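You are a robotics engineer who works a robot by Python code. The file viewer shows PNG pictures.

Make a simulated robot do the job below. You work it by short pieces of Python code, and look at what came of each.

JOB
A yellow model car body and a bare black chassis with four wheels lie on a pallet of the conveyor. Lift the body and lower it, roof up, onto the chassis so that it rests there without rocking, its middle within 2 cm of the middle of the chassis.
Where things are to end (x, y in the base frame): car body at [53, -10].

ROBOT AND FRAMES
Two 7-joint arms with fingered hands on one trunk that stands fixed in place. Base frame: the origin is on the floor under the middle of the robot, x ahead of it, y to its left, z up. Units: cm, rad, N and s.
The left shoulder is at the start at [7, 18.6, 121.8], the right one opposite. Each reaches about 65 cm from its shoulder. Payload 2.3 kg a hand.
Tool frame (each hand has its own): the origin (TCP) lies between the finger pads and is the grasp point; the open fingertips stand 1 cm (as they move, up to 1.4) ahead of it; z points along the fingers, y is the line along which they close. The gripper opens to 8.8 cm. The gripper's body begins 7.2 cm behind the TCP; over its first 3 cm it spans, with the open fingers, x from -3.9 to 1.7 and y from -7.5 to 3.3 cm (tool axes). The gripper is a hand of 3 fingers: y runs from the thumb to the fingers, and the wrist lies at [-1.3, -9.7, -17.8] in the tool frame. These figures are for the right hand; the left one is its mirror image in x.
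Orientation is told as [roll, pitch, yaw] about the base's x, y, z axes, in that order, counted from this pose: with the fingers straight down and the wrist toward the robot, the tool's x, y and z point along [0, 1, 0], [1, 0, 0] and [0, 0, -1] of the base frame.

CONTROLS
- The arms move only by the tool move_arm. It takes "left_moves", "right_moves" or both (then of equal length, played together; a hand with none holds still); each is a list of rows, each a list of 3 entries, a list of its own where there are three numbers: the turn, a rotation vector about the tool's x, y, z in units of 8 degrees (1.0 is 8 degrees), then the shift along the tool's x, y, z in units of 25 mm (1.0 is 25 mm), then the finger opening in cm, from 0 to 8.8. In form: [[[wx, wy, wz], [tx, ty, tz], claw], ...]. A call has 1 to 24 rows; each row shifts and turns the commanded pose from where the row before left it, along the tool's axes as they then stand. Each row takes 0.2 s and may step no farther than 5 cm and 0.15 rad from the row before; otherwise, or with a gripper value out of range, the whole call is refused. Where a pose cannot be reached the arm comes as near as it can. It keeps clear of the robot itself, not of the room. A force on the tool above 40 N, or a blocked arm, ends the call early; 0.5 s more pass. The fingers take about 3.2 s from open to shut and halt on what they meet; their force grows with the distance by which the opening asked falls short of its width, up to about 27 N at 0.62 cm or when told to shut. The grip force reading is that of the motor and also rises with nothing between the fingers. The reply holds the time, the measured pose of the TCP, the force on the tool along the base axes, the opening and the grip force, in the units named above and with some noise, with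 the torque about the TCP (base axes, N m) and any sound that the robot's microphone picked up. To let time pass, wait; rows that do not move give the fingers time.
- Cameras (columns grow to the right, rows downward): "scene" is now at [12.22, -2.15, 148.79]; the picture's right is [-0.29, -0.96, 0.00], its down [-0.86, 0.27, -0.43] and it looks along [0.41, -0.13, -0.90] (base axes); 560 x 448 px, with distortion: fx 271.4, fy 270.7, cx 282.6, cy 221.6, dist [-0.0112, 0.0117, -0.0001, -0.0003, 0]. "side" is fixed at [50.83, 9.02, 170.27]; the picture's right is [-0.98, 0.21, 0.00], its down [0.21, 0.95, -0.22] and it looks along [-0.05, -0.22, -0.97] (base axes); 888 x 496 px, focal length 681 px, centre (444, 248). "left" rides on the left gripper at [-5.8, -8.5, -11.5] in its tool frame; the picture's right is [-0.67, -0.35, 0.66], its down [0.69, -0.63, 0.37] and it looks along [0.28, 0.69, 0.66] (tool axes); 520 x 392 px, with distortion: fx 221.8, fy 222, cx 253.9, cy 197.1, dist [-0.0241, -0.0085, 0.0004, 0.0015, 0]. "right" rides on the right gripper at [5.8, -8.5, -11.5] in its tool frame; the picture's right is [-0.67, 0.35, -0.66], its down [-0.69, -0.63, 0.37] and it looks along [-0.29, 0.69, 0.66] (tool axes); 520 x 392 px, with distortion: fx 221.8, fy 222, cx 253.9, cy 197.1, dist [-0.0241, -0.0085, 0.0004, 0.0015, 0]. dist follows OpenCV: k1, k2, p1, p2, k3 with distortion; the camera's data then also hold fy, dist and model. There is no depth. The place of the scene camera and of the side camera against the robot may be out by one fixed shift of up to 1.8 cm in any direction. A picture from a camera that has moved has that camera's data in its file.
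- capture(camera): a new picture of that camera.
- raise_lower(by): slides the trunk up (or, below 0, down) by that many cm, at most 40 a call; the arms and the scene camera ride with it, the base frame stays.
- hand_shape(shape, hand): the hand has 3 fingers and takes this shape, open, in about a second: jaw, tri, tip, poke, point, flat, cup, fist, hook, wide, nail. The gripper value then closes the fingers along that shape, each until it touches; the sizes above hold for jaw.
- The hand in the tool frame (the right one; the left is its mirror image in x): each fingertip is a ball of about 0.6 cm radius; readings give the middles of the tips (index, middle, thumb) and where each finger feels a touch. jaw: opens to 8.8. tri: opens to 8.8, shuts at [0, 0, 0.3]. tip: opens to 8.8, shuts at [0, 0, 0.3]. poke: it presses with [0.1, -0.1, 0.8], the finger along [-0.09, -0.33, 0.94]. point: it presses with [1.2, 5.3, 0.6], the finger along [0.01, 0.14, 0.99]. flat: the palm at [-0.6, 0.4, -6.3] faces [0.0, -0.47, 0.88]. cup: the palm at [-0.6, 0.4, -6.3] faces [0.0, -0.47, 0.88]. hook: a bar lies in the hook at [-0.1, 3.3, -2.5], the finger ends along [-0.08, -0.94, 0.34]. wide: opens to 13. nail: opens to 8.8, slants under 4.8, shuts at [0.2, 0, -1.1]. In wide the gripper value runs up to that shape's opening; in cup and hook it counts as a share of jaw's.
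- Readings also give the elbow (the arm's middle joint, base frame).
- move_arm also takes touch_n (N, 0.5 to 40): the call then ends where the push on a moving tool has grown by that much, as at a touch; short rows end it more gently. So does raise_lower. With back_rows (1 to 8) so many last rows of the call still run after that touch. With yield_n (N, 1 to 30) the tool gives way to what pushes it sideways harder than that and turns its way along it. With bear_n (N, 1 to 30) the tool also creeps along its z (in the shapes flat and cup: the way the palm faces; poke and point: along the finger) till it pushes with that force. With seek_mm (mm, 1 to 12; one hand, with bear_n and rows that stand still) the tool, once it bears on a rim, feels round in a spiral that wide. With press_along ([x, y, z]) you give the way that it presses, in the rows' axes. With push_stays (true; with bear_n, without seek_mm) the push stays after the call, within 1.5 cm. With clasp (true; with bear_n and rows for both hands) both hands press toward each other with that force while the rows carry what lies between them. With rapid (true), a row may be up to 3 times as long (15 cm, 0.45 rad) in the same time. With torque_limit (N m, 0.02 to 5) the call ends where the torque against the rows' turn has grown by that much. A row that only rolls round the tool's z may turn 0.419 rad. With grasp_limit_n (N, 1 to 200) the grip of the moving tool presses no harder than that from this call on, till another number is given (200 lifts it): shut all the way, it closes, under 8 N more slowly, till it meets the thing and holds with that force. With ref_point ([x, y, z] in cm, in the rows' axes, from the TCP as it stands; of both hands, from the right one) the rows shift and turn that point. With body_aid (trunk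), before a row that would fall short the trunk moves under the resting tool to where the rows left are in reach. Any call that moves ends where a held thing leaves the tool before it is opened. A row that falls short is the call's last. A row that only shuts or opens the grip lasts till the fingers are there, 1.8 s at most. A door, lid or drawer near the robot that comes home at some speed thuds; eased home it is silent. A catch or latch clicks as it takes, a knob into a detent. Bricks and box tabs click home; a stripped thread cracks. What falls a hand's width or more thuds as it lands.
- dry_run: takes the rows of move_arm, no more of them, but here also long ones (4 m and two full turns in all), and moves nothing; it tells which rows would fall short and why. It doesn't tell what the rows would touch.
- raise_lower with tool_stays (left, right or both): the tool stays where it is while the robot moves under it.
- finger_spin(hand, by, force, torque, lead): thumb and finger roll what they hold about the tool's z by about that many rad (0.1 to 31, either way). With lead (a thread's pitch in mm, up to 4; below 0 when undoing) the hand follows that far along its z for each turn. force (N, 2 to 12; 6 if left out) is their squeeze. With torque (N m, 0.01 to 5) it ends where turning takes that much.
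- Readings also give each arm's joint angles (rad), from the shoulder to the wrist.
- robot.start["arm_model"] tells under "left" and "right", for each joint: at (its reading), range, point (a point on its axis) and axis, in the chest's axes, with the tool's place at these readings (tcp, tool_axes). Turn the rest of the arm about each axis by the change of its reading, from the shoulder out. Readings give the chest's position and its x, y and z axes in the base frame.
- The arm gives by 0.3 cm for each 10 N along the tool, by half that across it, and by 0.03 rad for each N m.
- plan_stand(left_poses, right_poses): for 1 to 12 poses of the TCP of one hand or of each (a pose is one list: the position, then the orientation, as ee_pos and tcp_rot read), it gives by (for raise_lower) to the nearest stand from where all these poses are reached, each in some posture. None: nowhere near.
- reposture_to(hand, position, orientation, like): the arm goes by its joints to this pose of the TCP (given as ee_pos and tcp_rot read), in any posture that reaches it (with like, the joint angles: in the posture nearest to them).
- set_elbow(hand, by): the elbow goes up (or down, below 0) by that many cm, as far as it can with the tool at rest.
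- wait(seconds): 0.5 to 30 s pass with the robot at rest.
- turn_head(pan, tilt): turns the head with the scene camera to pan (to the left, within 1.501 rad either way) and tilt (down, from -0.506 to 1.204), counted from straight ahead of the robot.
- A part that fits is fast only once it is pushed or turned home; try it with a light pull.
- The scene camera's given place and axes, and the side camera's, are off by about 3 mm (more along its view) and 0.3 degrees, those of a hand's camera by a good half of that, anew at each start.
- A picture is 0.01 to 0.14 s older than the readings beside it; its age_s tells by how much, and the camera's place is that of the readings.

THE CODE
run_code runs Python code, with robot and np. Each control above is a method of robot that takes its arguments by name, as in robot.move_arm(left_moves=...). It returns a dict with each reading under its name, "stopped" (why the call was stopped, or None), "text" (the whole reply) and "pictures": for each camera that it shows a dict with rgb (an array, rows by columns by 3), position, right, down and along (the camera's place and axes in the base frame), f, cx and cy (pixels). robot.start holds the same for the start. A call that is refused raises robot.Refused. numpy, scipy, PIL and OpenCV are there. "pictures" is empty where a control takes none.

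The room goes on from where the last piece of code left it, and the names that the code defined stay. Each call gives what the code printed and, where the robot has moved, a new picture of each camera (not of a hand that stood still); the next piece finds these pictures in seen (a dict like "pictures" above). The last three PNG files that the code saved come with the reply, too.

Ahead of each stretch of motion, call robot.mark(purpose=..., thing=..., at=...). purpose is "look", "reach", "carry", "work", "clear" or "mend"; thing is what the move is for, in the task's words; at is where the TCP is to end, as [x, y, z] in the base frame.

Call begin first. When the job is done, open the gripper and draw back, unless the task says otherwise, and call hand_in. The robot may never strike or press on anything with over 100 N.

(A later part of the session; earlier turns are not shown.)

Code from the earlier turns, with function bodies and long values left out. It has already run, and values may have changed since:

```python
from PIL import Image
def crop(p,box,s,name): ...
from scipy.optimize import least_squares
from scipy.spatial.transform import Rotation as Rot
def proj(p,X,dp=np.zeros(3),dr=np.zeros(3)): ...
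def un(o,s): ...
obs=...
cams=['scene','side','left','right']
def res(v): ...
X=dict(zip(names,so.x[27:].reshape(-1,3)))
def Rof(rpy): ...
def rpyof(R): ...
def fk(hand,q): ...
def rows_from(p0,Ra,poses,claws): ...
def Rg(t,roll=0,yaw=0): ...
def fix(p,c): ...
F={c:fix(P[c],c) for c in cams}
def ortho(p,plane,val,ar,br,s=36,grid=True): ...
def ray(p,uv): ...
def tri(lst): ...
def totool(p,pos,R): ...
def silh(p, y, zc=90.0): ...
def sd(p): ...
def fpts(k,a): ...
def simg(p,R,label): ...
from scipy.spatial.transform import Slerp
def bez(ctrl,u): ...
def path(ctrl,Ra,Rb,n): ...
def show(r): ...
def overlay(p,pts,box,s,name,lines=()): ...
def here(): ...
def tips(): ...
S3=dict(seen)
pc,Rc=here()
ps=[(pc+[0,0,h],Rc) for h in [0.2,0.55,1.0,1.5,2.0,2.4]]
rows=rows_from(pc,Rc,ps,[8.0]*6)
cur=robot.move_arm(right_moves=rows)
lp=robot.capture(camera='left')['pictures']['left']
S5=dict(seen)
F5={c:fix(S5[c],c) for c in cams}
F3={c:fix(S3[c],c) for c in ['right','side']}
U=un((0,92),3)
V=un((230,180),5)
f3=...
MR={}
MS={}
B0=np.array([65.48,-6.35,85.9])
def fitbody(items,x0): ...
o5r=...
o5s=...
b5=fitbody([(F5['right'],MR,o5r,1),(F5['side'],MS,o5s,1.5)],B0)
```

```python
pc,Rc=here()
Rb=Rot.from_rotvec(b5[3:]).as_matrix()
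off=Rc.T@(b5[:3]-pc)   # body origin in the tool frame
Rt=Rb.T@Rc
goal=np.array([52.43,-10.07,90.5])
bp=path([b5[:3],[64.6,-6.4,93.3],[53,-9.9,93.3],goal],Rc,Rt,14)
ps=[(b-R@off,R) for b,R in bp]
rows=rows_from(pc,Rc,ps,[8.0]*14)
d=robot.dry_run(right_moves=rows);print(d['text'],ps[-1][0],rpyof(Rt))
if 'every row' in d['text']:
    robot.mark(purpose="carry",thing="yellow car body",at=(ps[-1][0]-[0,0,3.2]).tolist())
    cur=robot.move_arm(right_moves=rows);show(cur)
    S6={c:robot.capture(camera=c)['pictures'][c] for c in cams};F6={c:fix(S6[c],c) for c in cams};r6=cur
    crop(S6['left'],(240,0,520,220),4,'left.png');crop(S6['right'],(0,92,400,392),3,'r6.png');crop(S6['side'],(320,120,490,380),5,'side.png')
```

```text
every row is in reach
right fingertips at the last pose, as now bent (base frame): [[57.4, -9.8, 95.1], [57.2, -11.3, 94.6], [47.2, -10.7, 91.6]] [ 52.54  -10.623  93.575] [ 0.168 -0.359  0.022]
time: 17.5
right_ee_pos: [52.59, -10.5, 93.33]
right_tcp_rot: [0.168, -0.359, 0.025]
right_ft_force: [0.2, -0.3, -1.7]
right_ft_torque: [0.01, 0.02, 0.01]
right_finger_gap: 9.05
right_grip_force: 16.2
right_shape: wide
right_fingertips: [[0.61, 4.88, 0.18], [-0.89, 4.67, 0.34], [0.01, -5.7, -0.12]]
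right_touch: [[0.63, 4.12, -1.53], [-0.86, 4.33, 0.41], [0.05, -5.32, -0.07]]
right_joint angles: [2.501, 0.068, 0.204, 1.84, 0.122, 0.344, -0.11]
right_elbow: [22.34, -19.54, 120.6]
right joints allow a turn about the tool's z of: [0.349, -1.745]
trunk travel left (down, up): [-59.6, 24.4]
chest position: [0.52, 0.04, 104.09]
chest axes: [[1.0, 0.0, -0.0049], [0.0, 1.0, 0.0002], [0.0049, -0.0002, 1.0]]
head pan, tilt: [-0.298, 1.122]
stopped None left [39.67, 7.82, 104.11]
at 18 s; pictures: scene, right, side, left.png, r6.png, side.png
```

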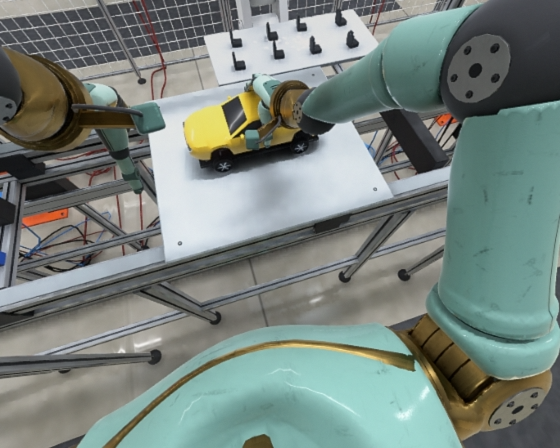

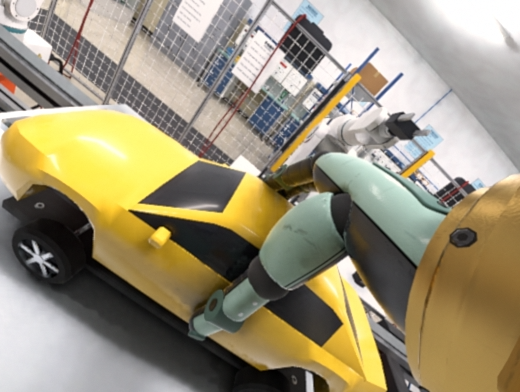

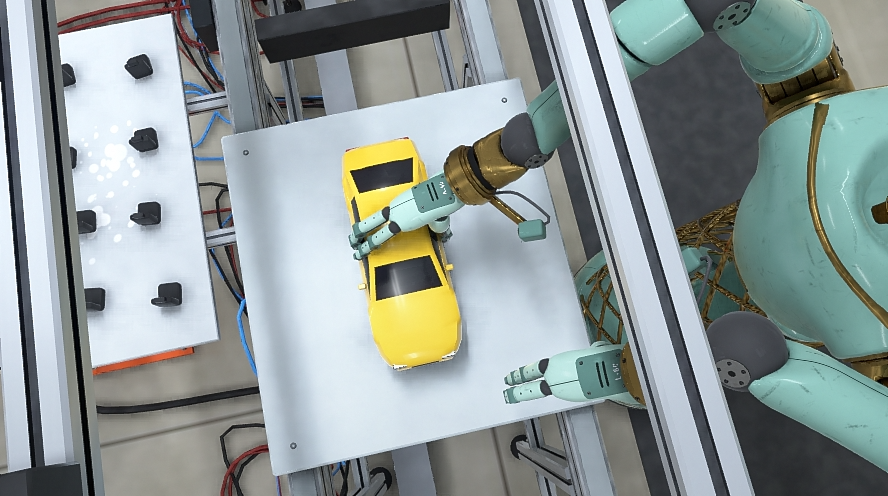

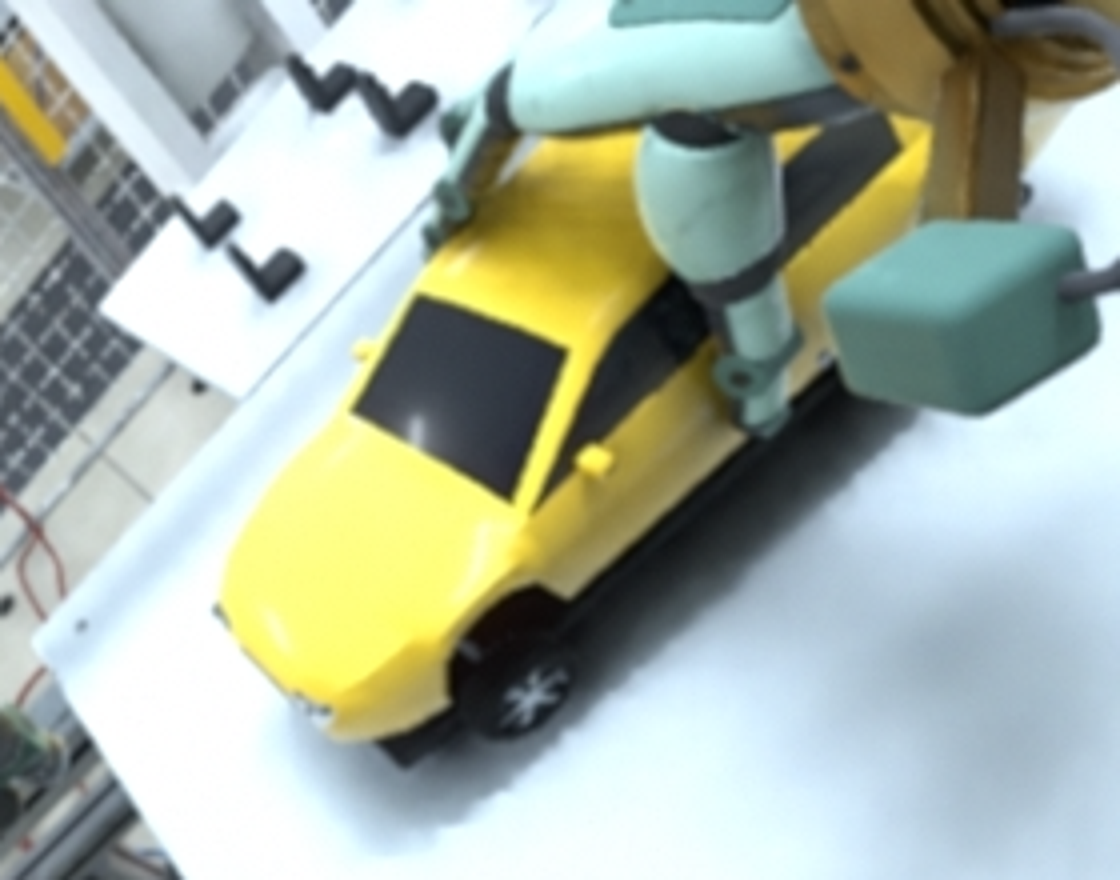

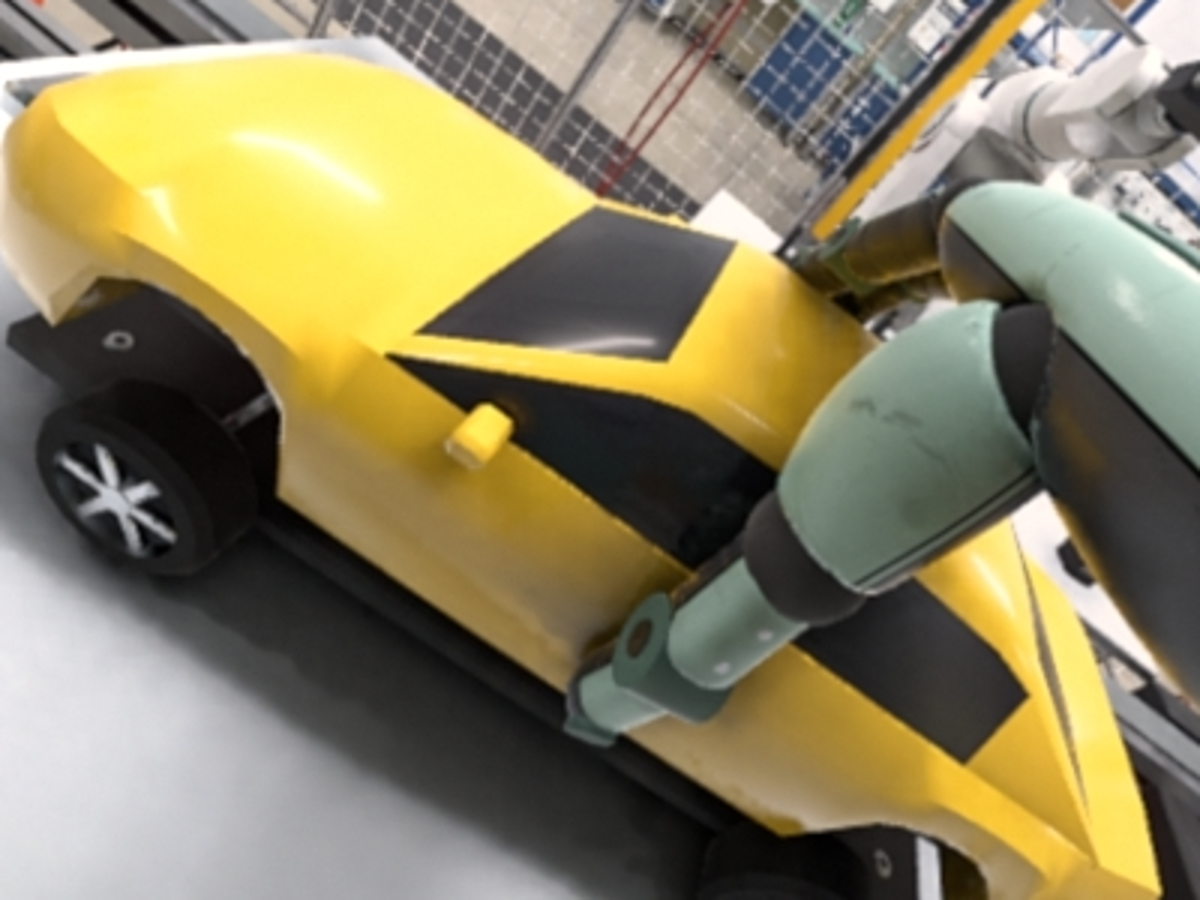

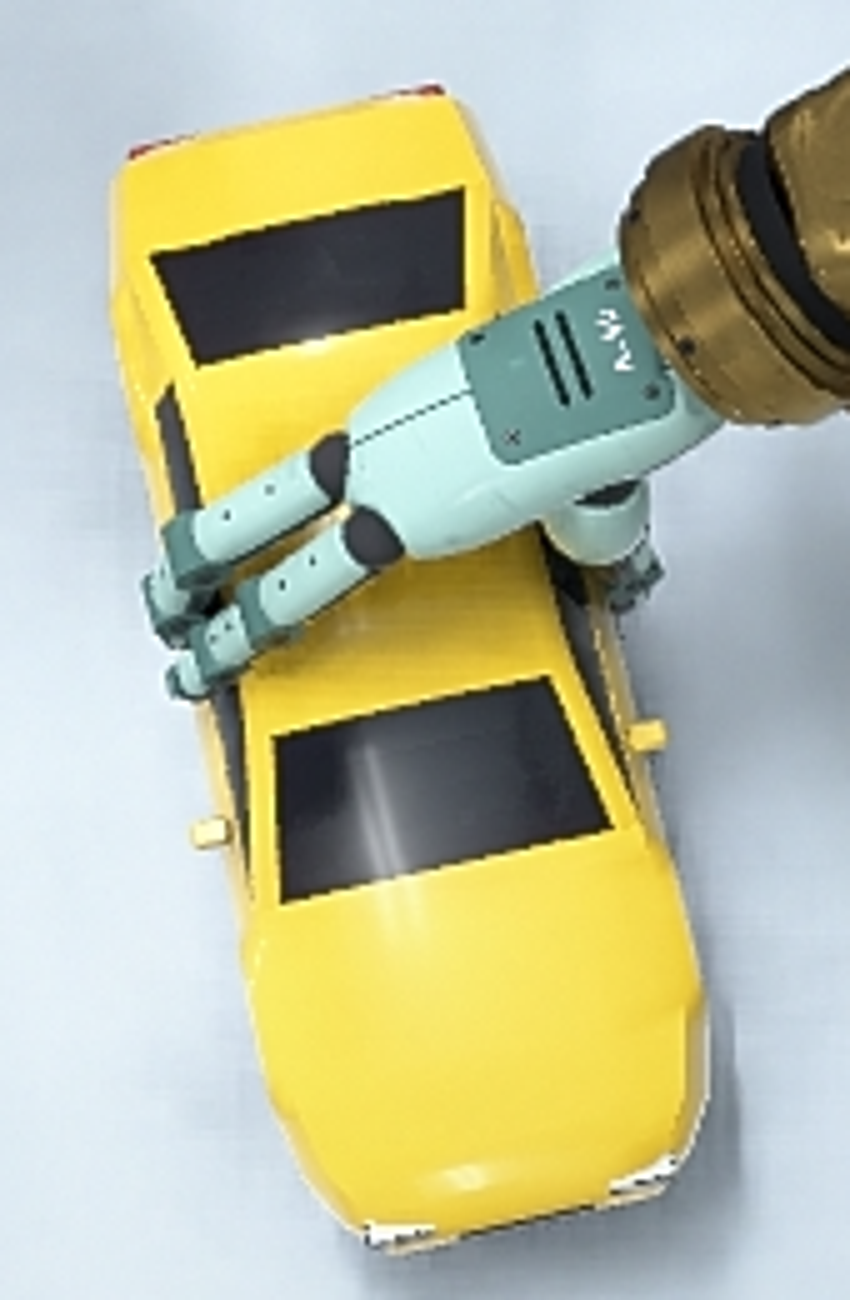

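```python
V=un((320,120),5);L6=un((240,0),4)
o6r={n:U(*uv) for n,uv in dict(w_bn=(414,334),w_bf=(597,204),w_tf=(738,241),w_tn=(667,362),b_rw_br=(964,765),b_rw_tr=(1029,695),a_ff=(53,328),a_fr=(277,495),a_rf=(784,837)).items()}
o6s={n:V(*uv) for n,uv in dict(w_tn=(551,676),w_tf=(273,737),w_bn=(614,828),w_bf=(281,904),r_tn=(465,309),r_tf=(197,367),r_bn=(465,186),r_bf=(149,255)).items()}
o6l={n:L6(*uv) for n,uv in dict(w_tn=(568,348),w_tf=(416,293),w_bn=(513,505),w_bf=(350,412),a_fr=(570,600),a_ff=(452,707)).items()}
for it in [(F6['right'],MR,o6r,1),(F6['side'],MS,o6s,1),(F6['left'],MR,o6l,1)]: fitbody([it],goal)
b6=fitbody([(F6['right'],MR,o6r,1),(F6['side'],MS,o6s,2),(F6['left'],MR,o6l,1)],goal)
print('chassis check',[ (proj(F6['right'],X[n])[0]-U(*uv)) for n,uv in dict(s_fn=(119,341),hub_fn=(116,502),c_fn=(8,325),s_rn=(883,863)).items()])
Image.fromarray(np.vstack([ortho(F6[c],'x',47.45,(6,-26),(95,85)) for c in ['scene','left','right']])).save('o1.png')
```

```text
body [ 52.53  -10.017  90.308] deg [ 1.094 -0.326  0.728] rms 0.64
body [ 52.595 -10.168  90.303] deg [ 0.786 -0.206  0.59 ] rms 0.21
body [ 51.978 -10.097  90.82 ] deg [-0.306  0.624 -0.049] rms 0.43
body [ 52.547 -10.079  90.289] deg [ 1.231 -0.094  0.757] rms 1.03
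chassis check [array([1.938, 1.283]), array([1.27 , 0.991]), array([2.148, 2.641]), array([1.124, 0.404])]
at 18 s; pictures: o1.png
```

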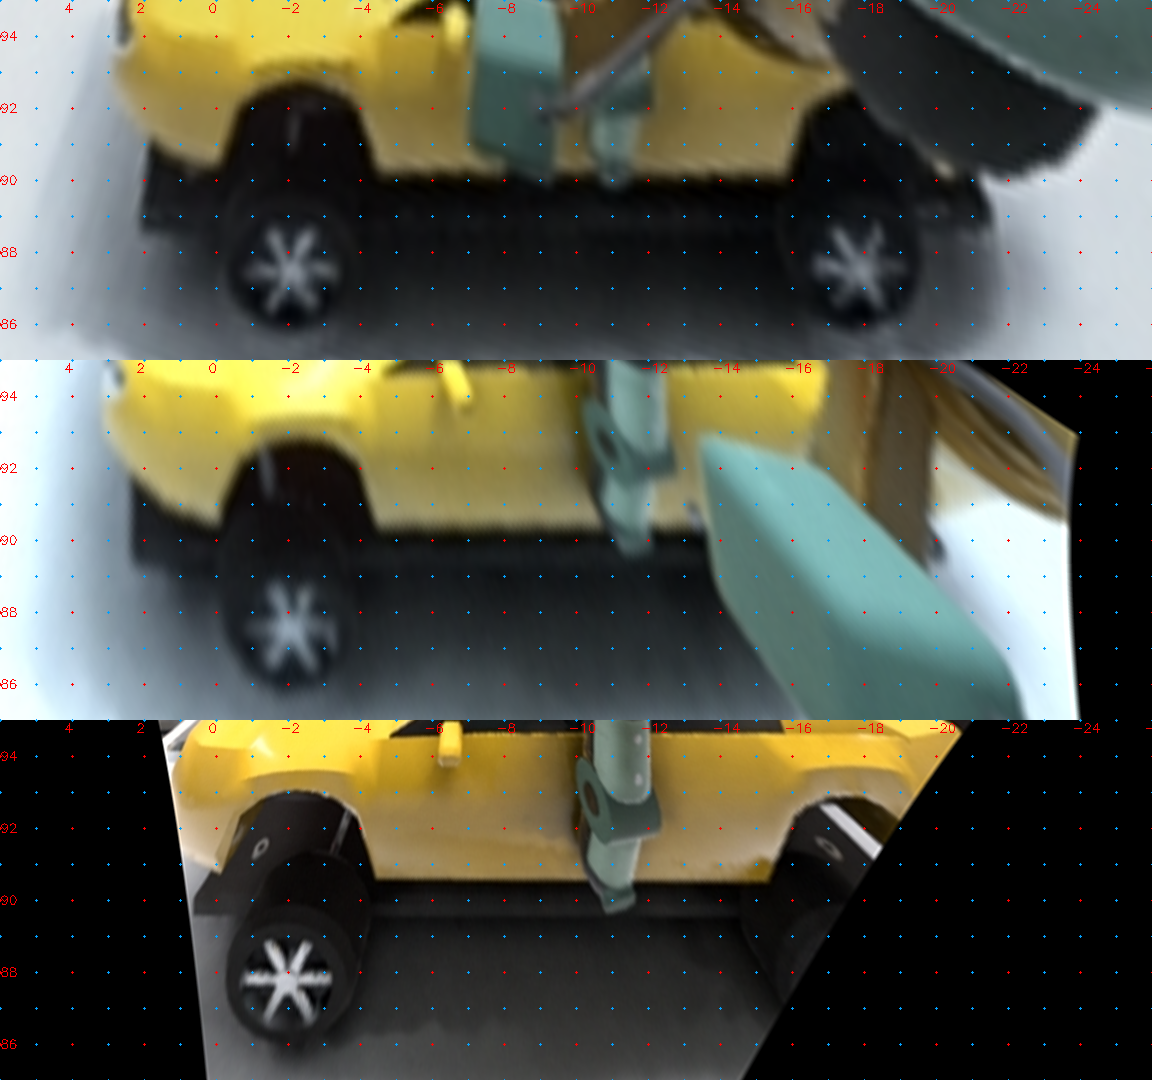

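```python
pc,Rc=here();bc=np.array([52.56,-10.12,90.3])
off=Rc.T@(bc-pc)
Rt=Rot.from_rotvec(np.radians([-0.8,0.15,-0.65])).as_matrix()@Rc
sl=Slerp([0,1],Rot.from_matrix([Rc,Rt]))
ps=[]
for k,h in enumerate([0.2,0.55,1.0,1.45,1.9,2.3,2.6,2.8,3.0,3.2,3.4,3.6,3.8]):
    s=min(1,(k+1)/2);R=sl(s).as_matrix()
    ps.append((bc+s*np.array([-0.13,0.08,0])-[0,0,h]-R@off,R))
rows=rows_from(pc,Rc,ps,[8.0]*len(ps))
robot.mark(purpose="carry",thing="yellow car body",at=ps[8][0].tolist())
cur=robot.move_arm(right_moves=rows,touch_n=2.5);show(cur)
S7={c:robot.capture(camera=c)['pictures'][c] for c in cams};F7={c:fix(S7[c],c) for c in cams};r7=cur
Image.fromarray(np.vstack([ortho(F7[c],'x',47.45,(6,-26),(95,85)) for c in ['scene','left','right']])).save('o1.png')
```

```text
time: 20.2
right_ee_pos: [52.43, -10.33, 90.69]
right_tcp_rot: [0.152, -0.363, 0.017]
right_ft_force: [0.7, 0.0, -1.9]
right_ft_torque: [0.05, -0.02, 0.01]
right_finger_gap: 9.05
right_grip_force: 15.9
right_shape: wide
right_fingertips: [[0.42, 5.04, 0.18], [-0.89, 4.67, 0.34], [0.01, -5.7, -0.12]]
right_touch: [[0.56, 4.1, -1.32], [-0.88, 4.33, 0.37], [0.06, -5.37, -0.12]]
right_joint angles: [2.419, 0.031, 0.201, 1.854, 0.131, 0.449, -0.099]
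right_elbow: [23.83, -18.71, 119.36]
right joints allow a turn about the tool's z of: [0.349, -1.745]
trunk travel left (down, up): [-59.6, 24.4]
chest position: [0.5, 0.06, 104.09]
chest axes: [[1.0, 0.0, -0.0048], [0.0, 1.0, 0.0], [0.0048, 0.0, 1.0]]
head pan, tilt: [-0.298, 1.122]
stopped in row 11 (right hand): the force on the tool changed by as much as was asked; the commanded pose now lies on the row's line, as far along as the tool got
stopped stopped in row 11 (right hand): the force on the tool changed by as much as was asked; the commanded pose now lies on the row's line, as far along as the tool got left [39.69, 7.83, 104.1]
at 20 s; pictures: scene, right, side, o1.png
```

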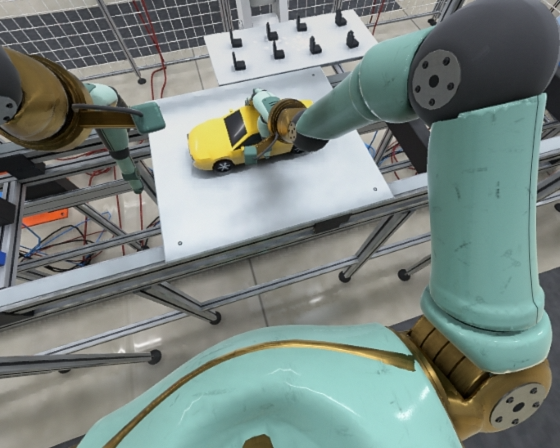

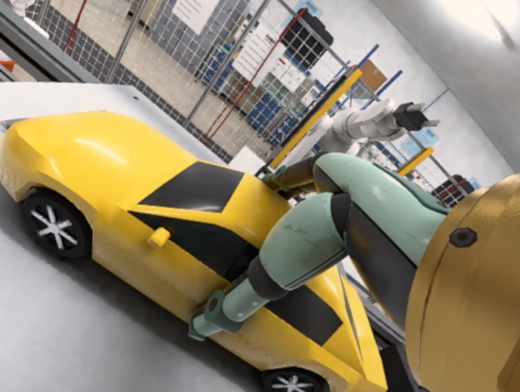

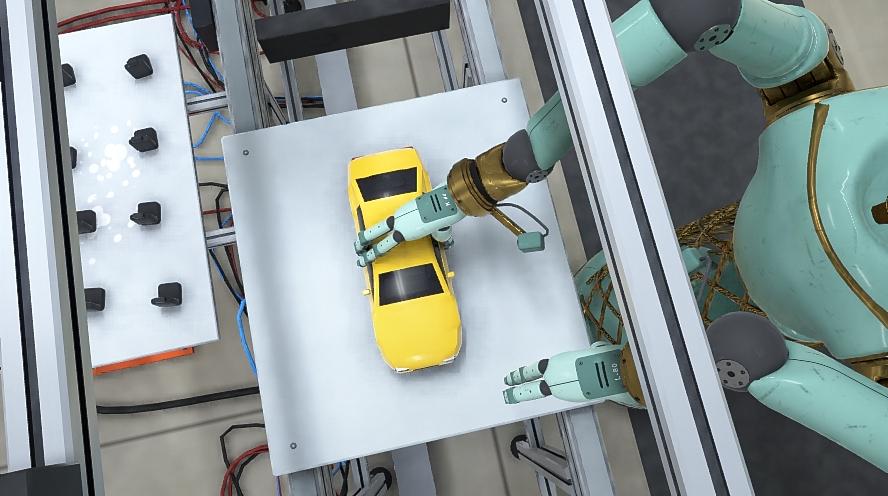

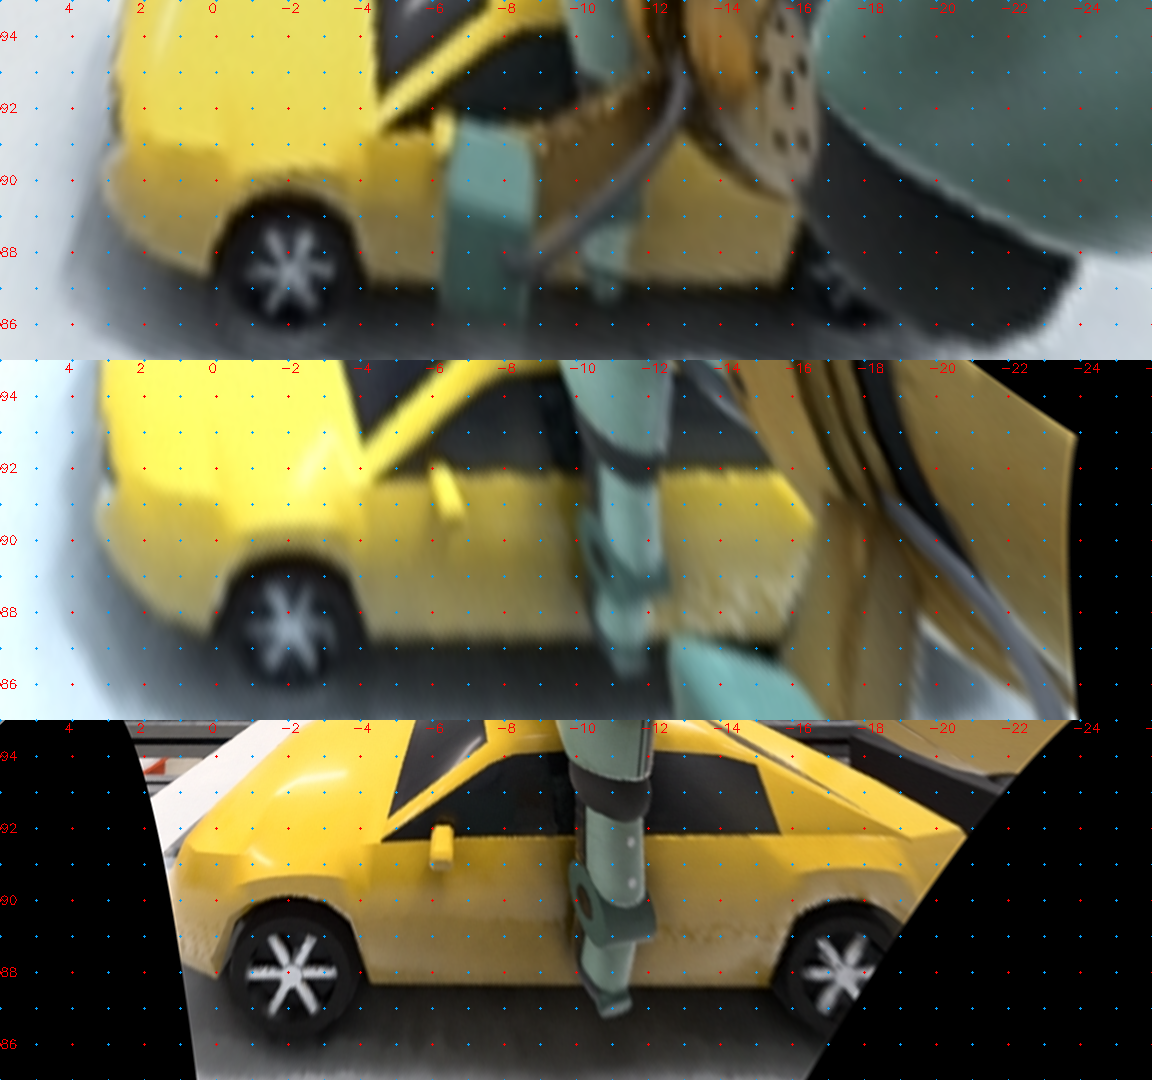

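```python
pc,Rc=here()
rows=rows_from(pc,Rc,[(pc+[0,-0.03,-0.12],Rc),(pc+[0,-0.05,-0.24],Rc)],[8.0]*2)+[[[0,0,0],[0,0,0],8.0]]*3
robot.mark(purpose="carry",thing="yellow car body",at=(pc+[0,0,-0.24]).tolist())
cur=robot.move_arm(right_moves=rows);show(cur);print(tips())
```

```text
time: 21.4
right_ee_pos: [52.47, -10.37, 90.66]
right_tcp_rot: [0.152, -0.361, 0.017]
right_ft_force: [-1.0, 0.5, 3.7]
right_mean force: [0.14, 0.14, 2.96]
right_ft_torque: [0.01, 0.03, -0.03]
right_finger_gap: 9.04
right_grip_force: 15.4
right_shape: wide
right_fingertips: [[0.42, 5.04, 0.18], [-0.89, 4.67, 0.34], [0.02, -5.74, -0.12]]
right_touch: [[0.59, 4.23, -1.59], [-0.87, 4.32, 0.46], [0.06, -5.38, -0.09]]
right_joint angles: [2.414, 0.035, 0.199, 1.848, 0.127, 0.447, -0.099]
right_elbow: [23.76, -19.25, 119.31]
right joints allow a turn about the tool's z of: [0.349, -1.745]
trunk travel left (down, up): [-59.6, 24.4]
chest position: [0.42, -0.0, 104.12]
chest axes: [[1.0, 0.0, -0.0037], [0.0, 1.0, -0.0003], [0.0037, 0.0003, 1.0]]
head pan, tilt: [-0.298, 1.122]
stopped None left [39.64, 7.86, 104.11]
[[ 57.217  -9.847  92.333]
 [ 57.019 -11.121  91.869]
 [ 47.058 -10.46   88.746]]
at 21 s; pictures: scene, side
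```

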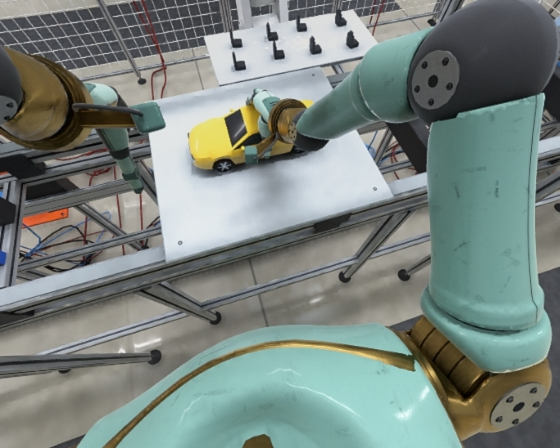

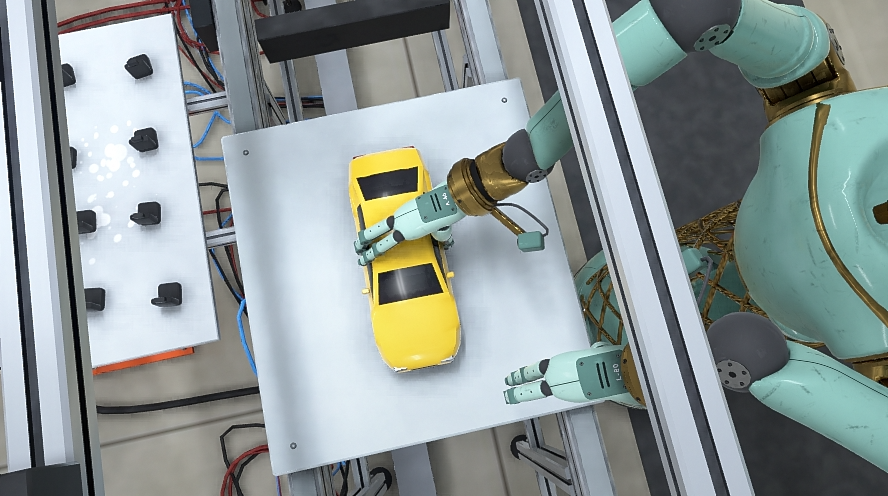

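```python
pc,Rc=here();end=np.array([41.5,-16.5,101.0])
ps=path([pc,pc+[0.3,0,7.5],[48,-13,101],end],Rc,Rc,10)
rows=[[[0,0,0],[0,0,0],13.0]]+rows_from(pc,Rc,ps,[13.0]*10)
d=robot.dry_run(right_moves=rows);print(d['text'])
if 'every row' in d['text']:
    robot.mark(purpose="clear",thing="yellow car body",at=end.tolist())
    cur=robot.move_arm(right_moves=rows);show(cur)
    S8={c:robot.capture(camera=c)['pictures'][c] for c in cams};F8={c:fix(S8[c],c) for c in cams}
    Image.fromarray(np.vstack([ortho(F8[c],'x',47.45,(6,-26),(95,85)) for c in ['scene','left','right']])).save('o1.png')
    crop(S8['side'],(320,130,490,390),5,'side.png');crop(S8['left'],(240,0,520,220),4,'left.png')
```

```text
every row is in reach
right fingertips at the last pose, as now bent (base frame): [[46.2, -16.0, 102.3], [46.1, -17.4, 101.8], [36.2, -16.7, 98.8]]
time: 28.0
right_ee_pos: [41.46, -16.64, 100.75]
right_tcp_rot: [0.154, -0.36, 0.016]
right_ft_force: [-1.1, -0.5, 1.1]
right_ft_torque: [0.0, 0.02, 0.03]
right_finger_gap: 12.95
right_grip_force: 0.1
right_shape: wide
right_fingertips: [[0.48, 7.09, -1.17], [-0.9, 7.07, -1.11], [-0.06, -7.11, -1.31]]
right_joint angles: [2.515, 1.141, 1.03, 2.344, 1.143, 1.044, -1.77]
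right_elbow: [14.54, -38.84, 112.44]
right joints allow a turn about the tool's z of: [5.585, -0.524]
trunk travel left (down, up): [-59.6, 24.4]
chest position: [0.36, -0.04, 104.07]
chest axes: [[1.0, 0.0, -0.0035], [0.0, 1.0, 0.0014], [0.0035, -0.0014, 1.0]]
head pan, tilt: [-0.298, 1.122]
stopped None left [39.67, 7.61, 104.07]
at 28 s; pictures: scene, right, side, o1.png, side.png, left.png
```

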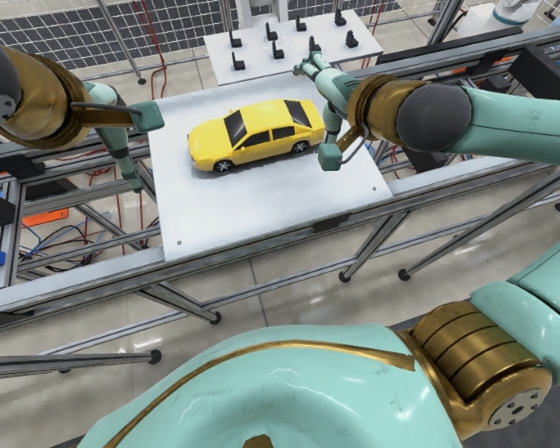

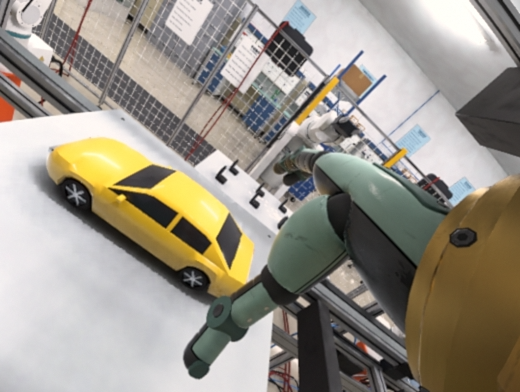

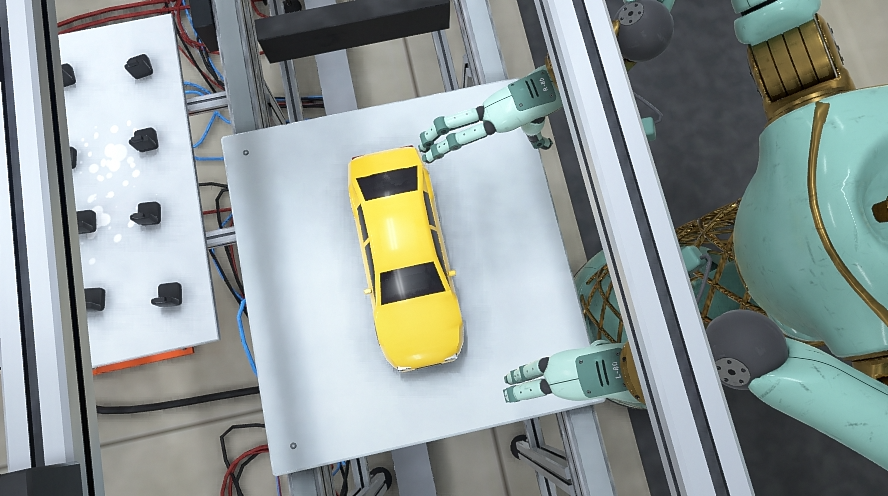

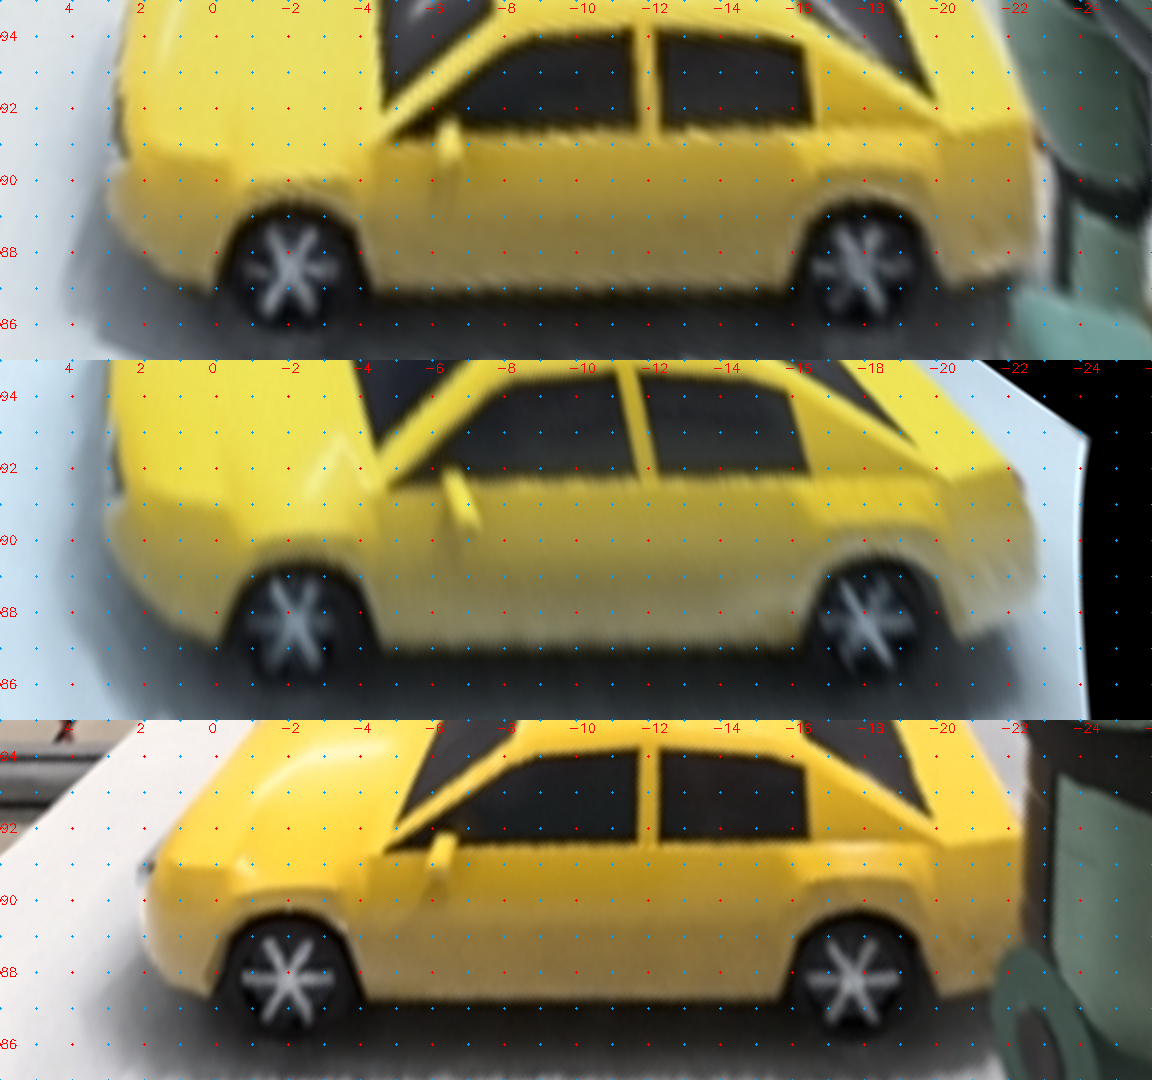

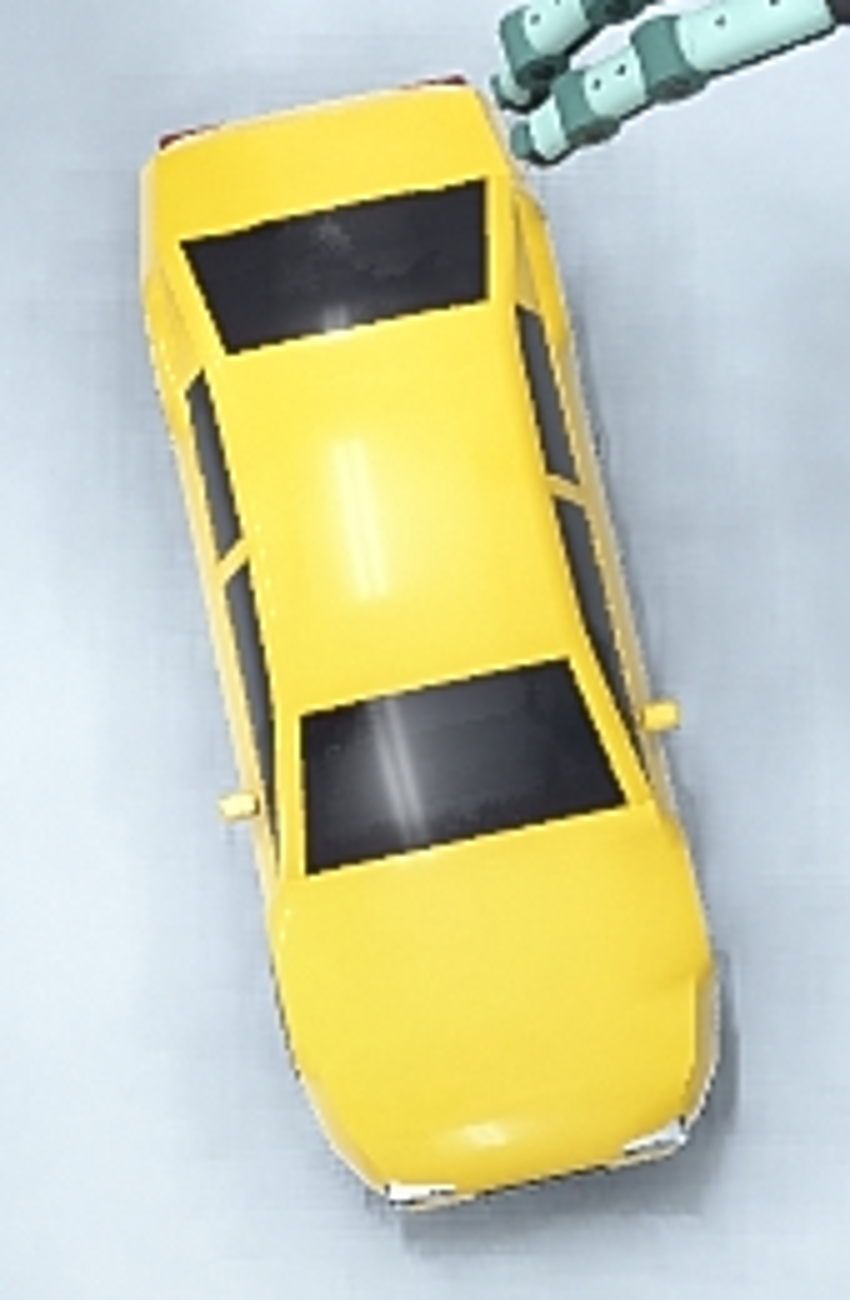

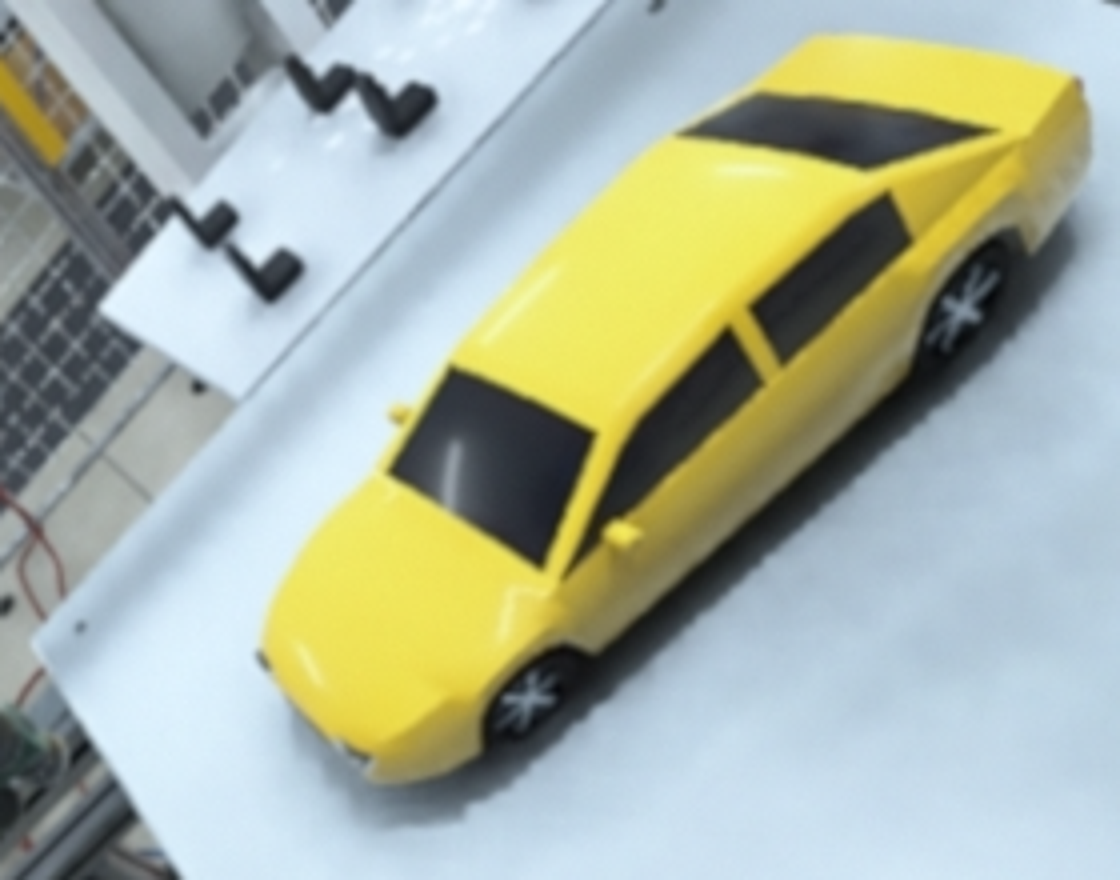

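```python
V=un((320,130),5)
o8s={n:V(*uv) for n,uv in dict(w_tn=(568,657),w_tf=(300,718),w_bn=(627,803),w_bf=(307,876),r_tn=(488,298),r_tf=(228,355),r_bn=(487,180),r_bf=(180,242)).items()}
o8l={n:L6(*uv) for n,uv in dict(w_tn=(597,433),w_tf=(451,365),w_bn=(545,571),w_bf=(386,472),r_tn=(866,170),r_tf=(675,134),r_bn=(1000,130),r_bf=(760,93)).items()}
fitbody([(F8['side'],MS,o8s,1)],goal);fitbody([(F8['side'],MS,o8s,2),(F8['left'],X,o8l,1)],goal)
a=robot.capture(camera='side')['pictures']['side']['rgb'].astype(int);b=S8['side']['rgb'].astype(int)
for im in (a,b):
    m=(im[...,0]-im[...,2]>90);m[:,480:]=0;m[:,:330]=0;print(np.argwhere(m).mean(0),m.sum())
```

```text
body [ 52.265 -10.056  87.541] deg [-0.092 -0.184  0.253] rms 0.19
body [ 52.271 -10.116  87.593] deg [-0.249 -0.592  0.169] rms 1.19
[265.391 405.866] 12152
[265.39  405.881] 12149
at 28 s; pictures: none, as the robot has not moved
```

Request:
hand_in()

```text
Handed in.
```

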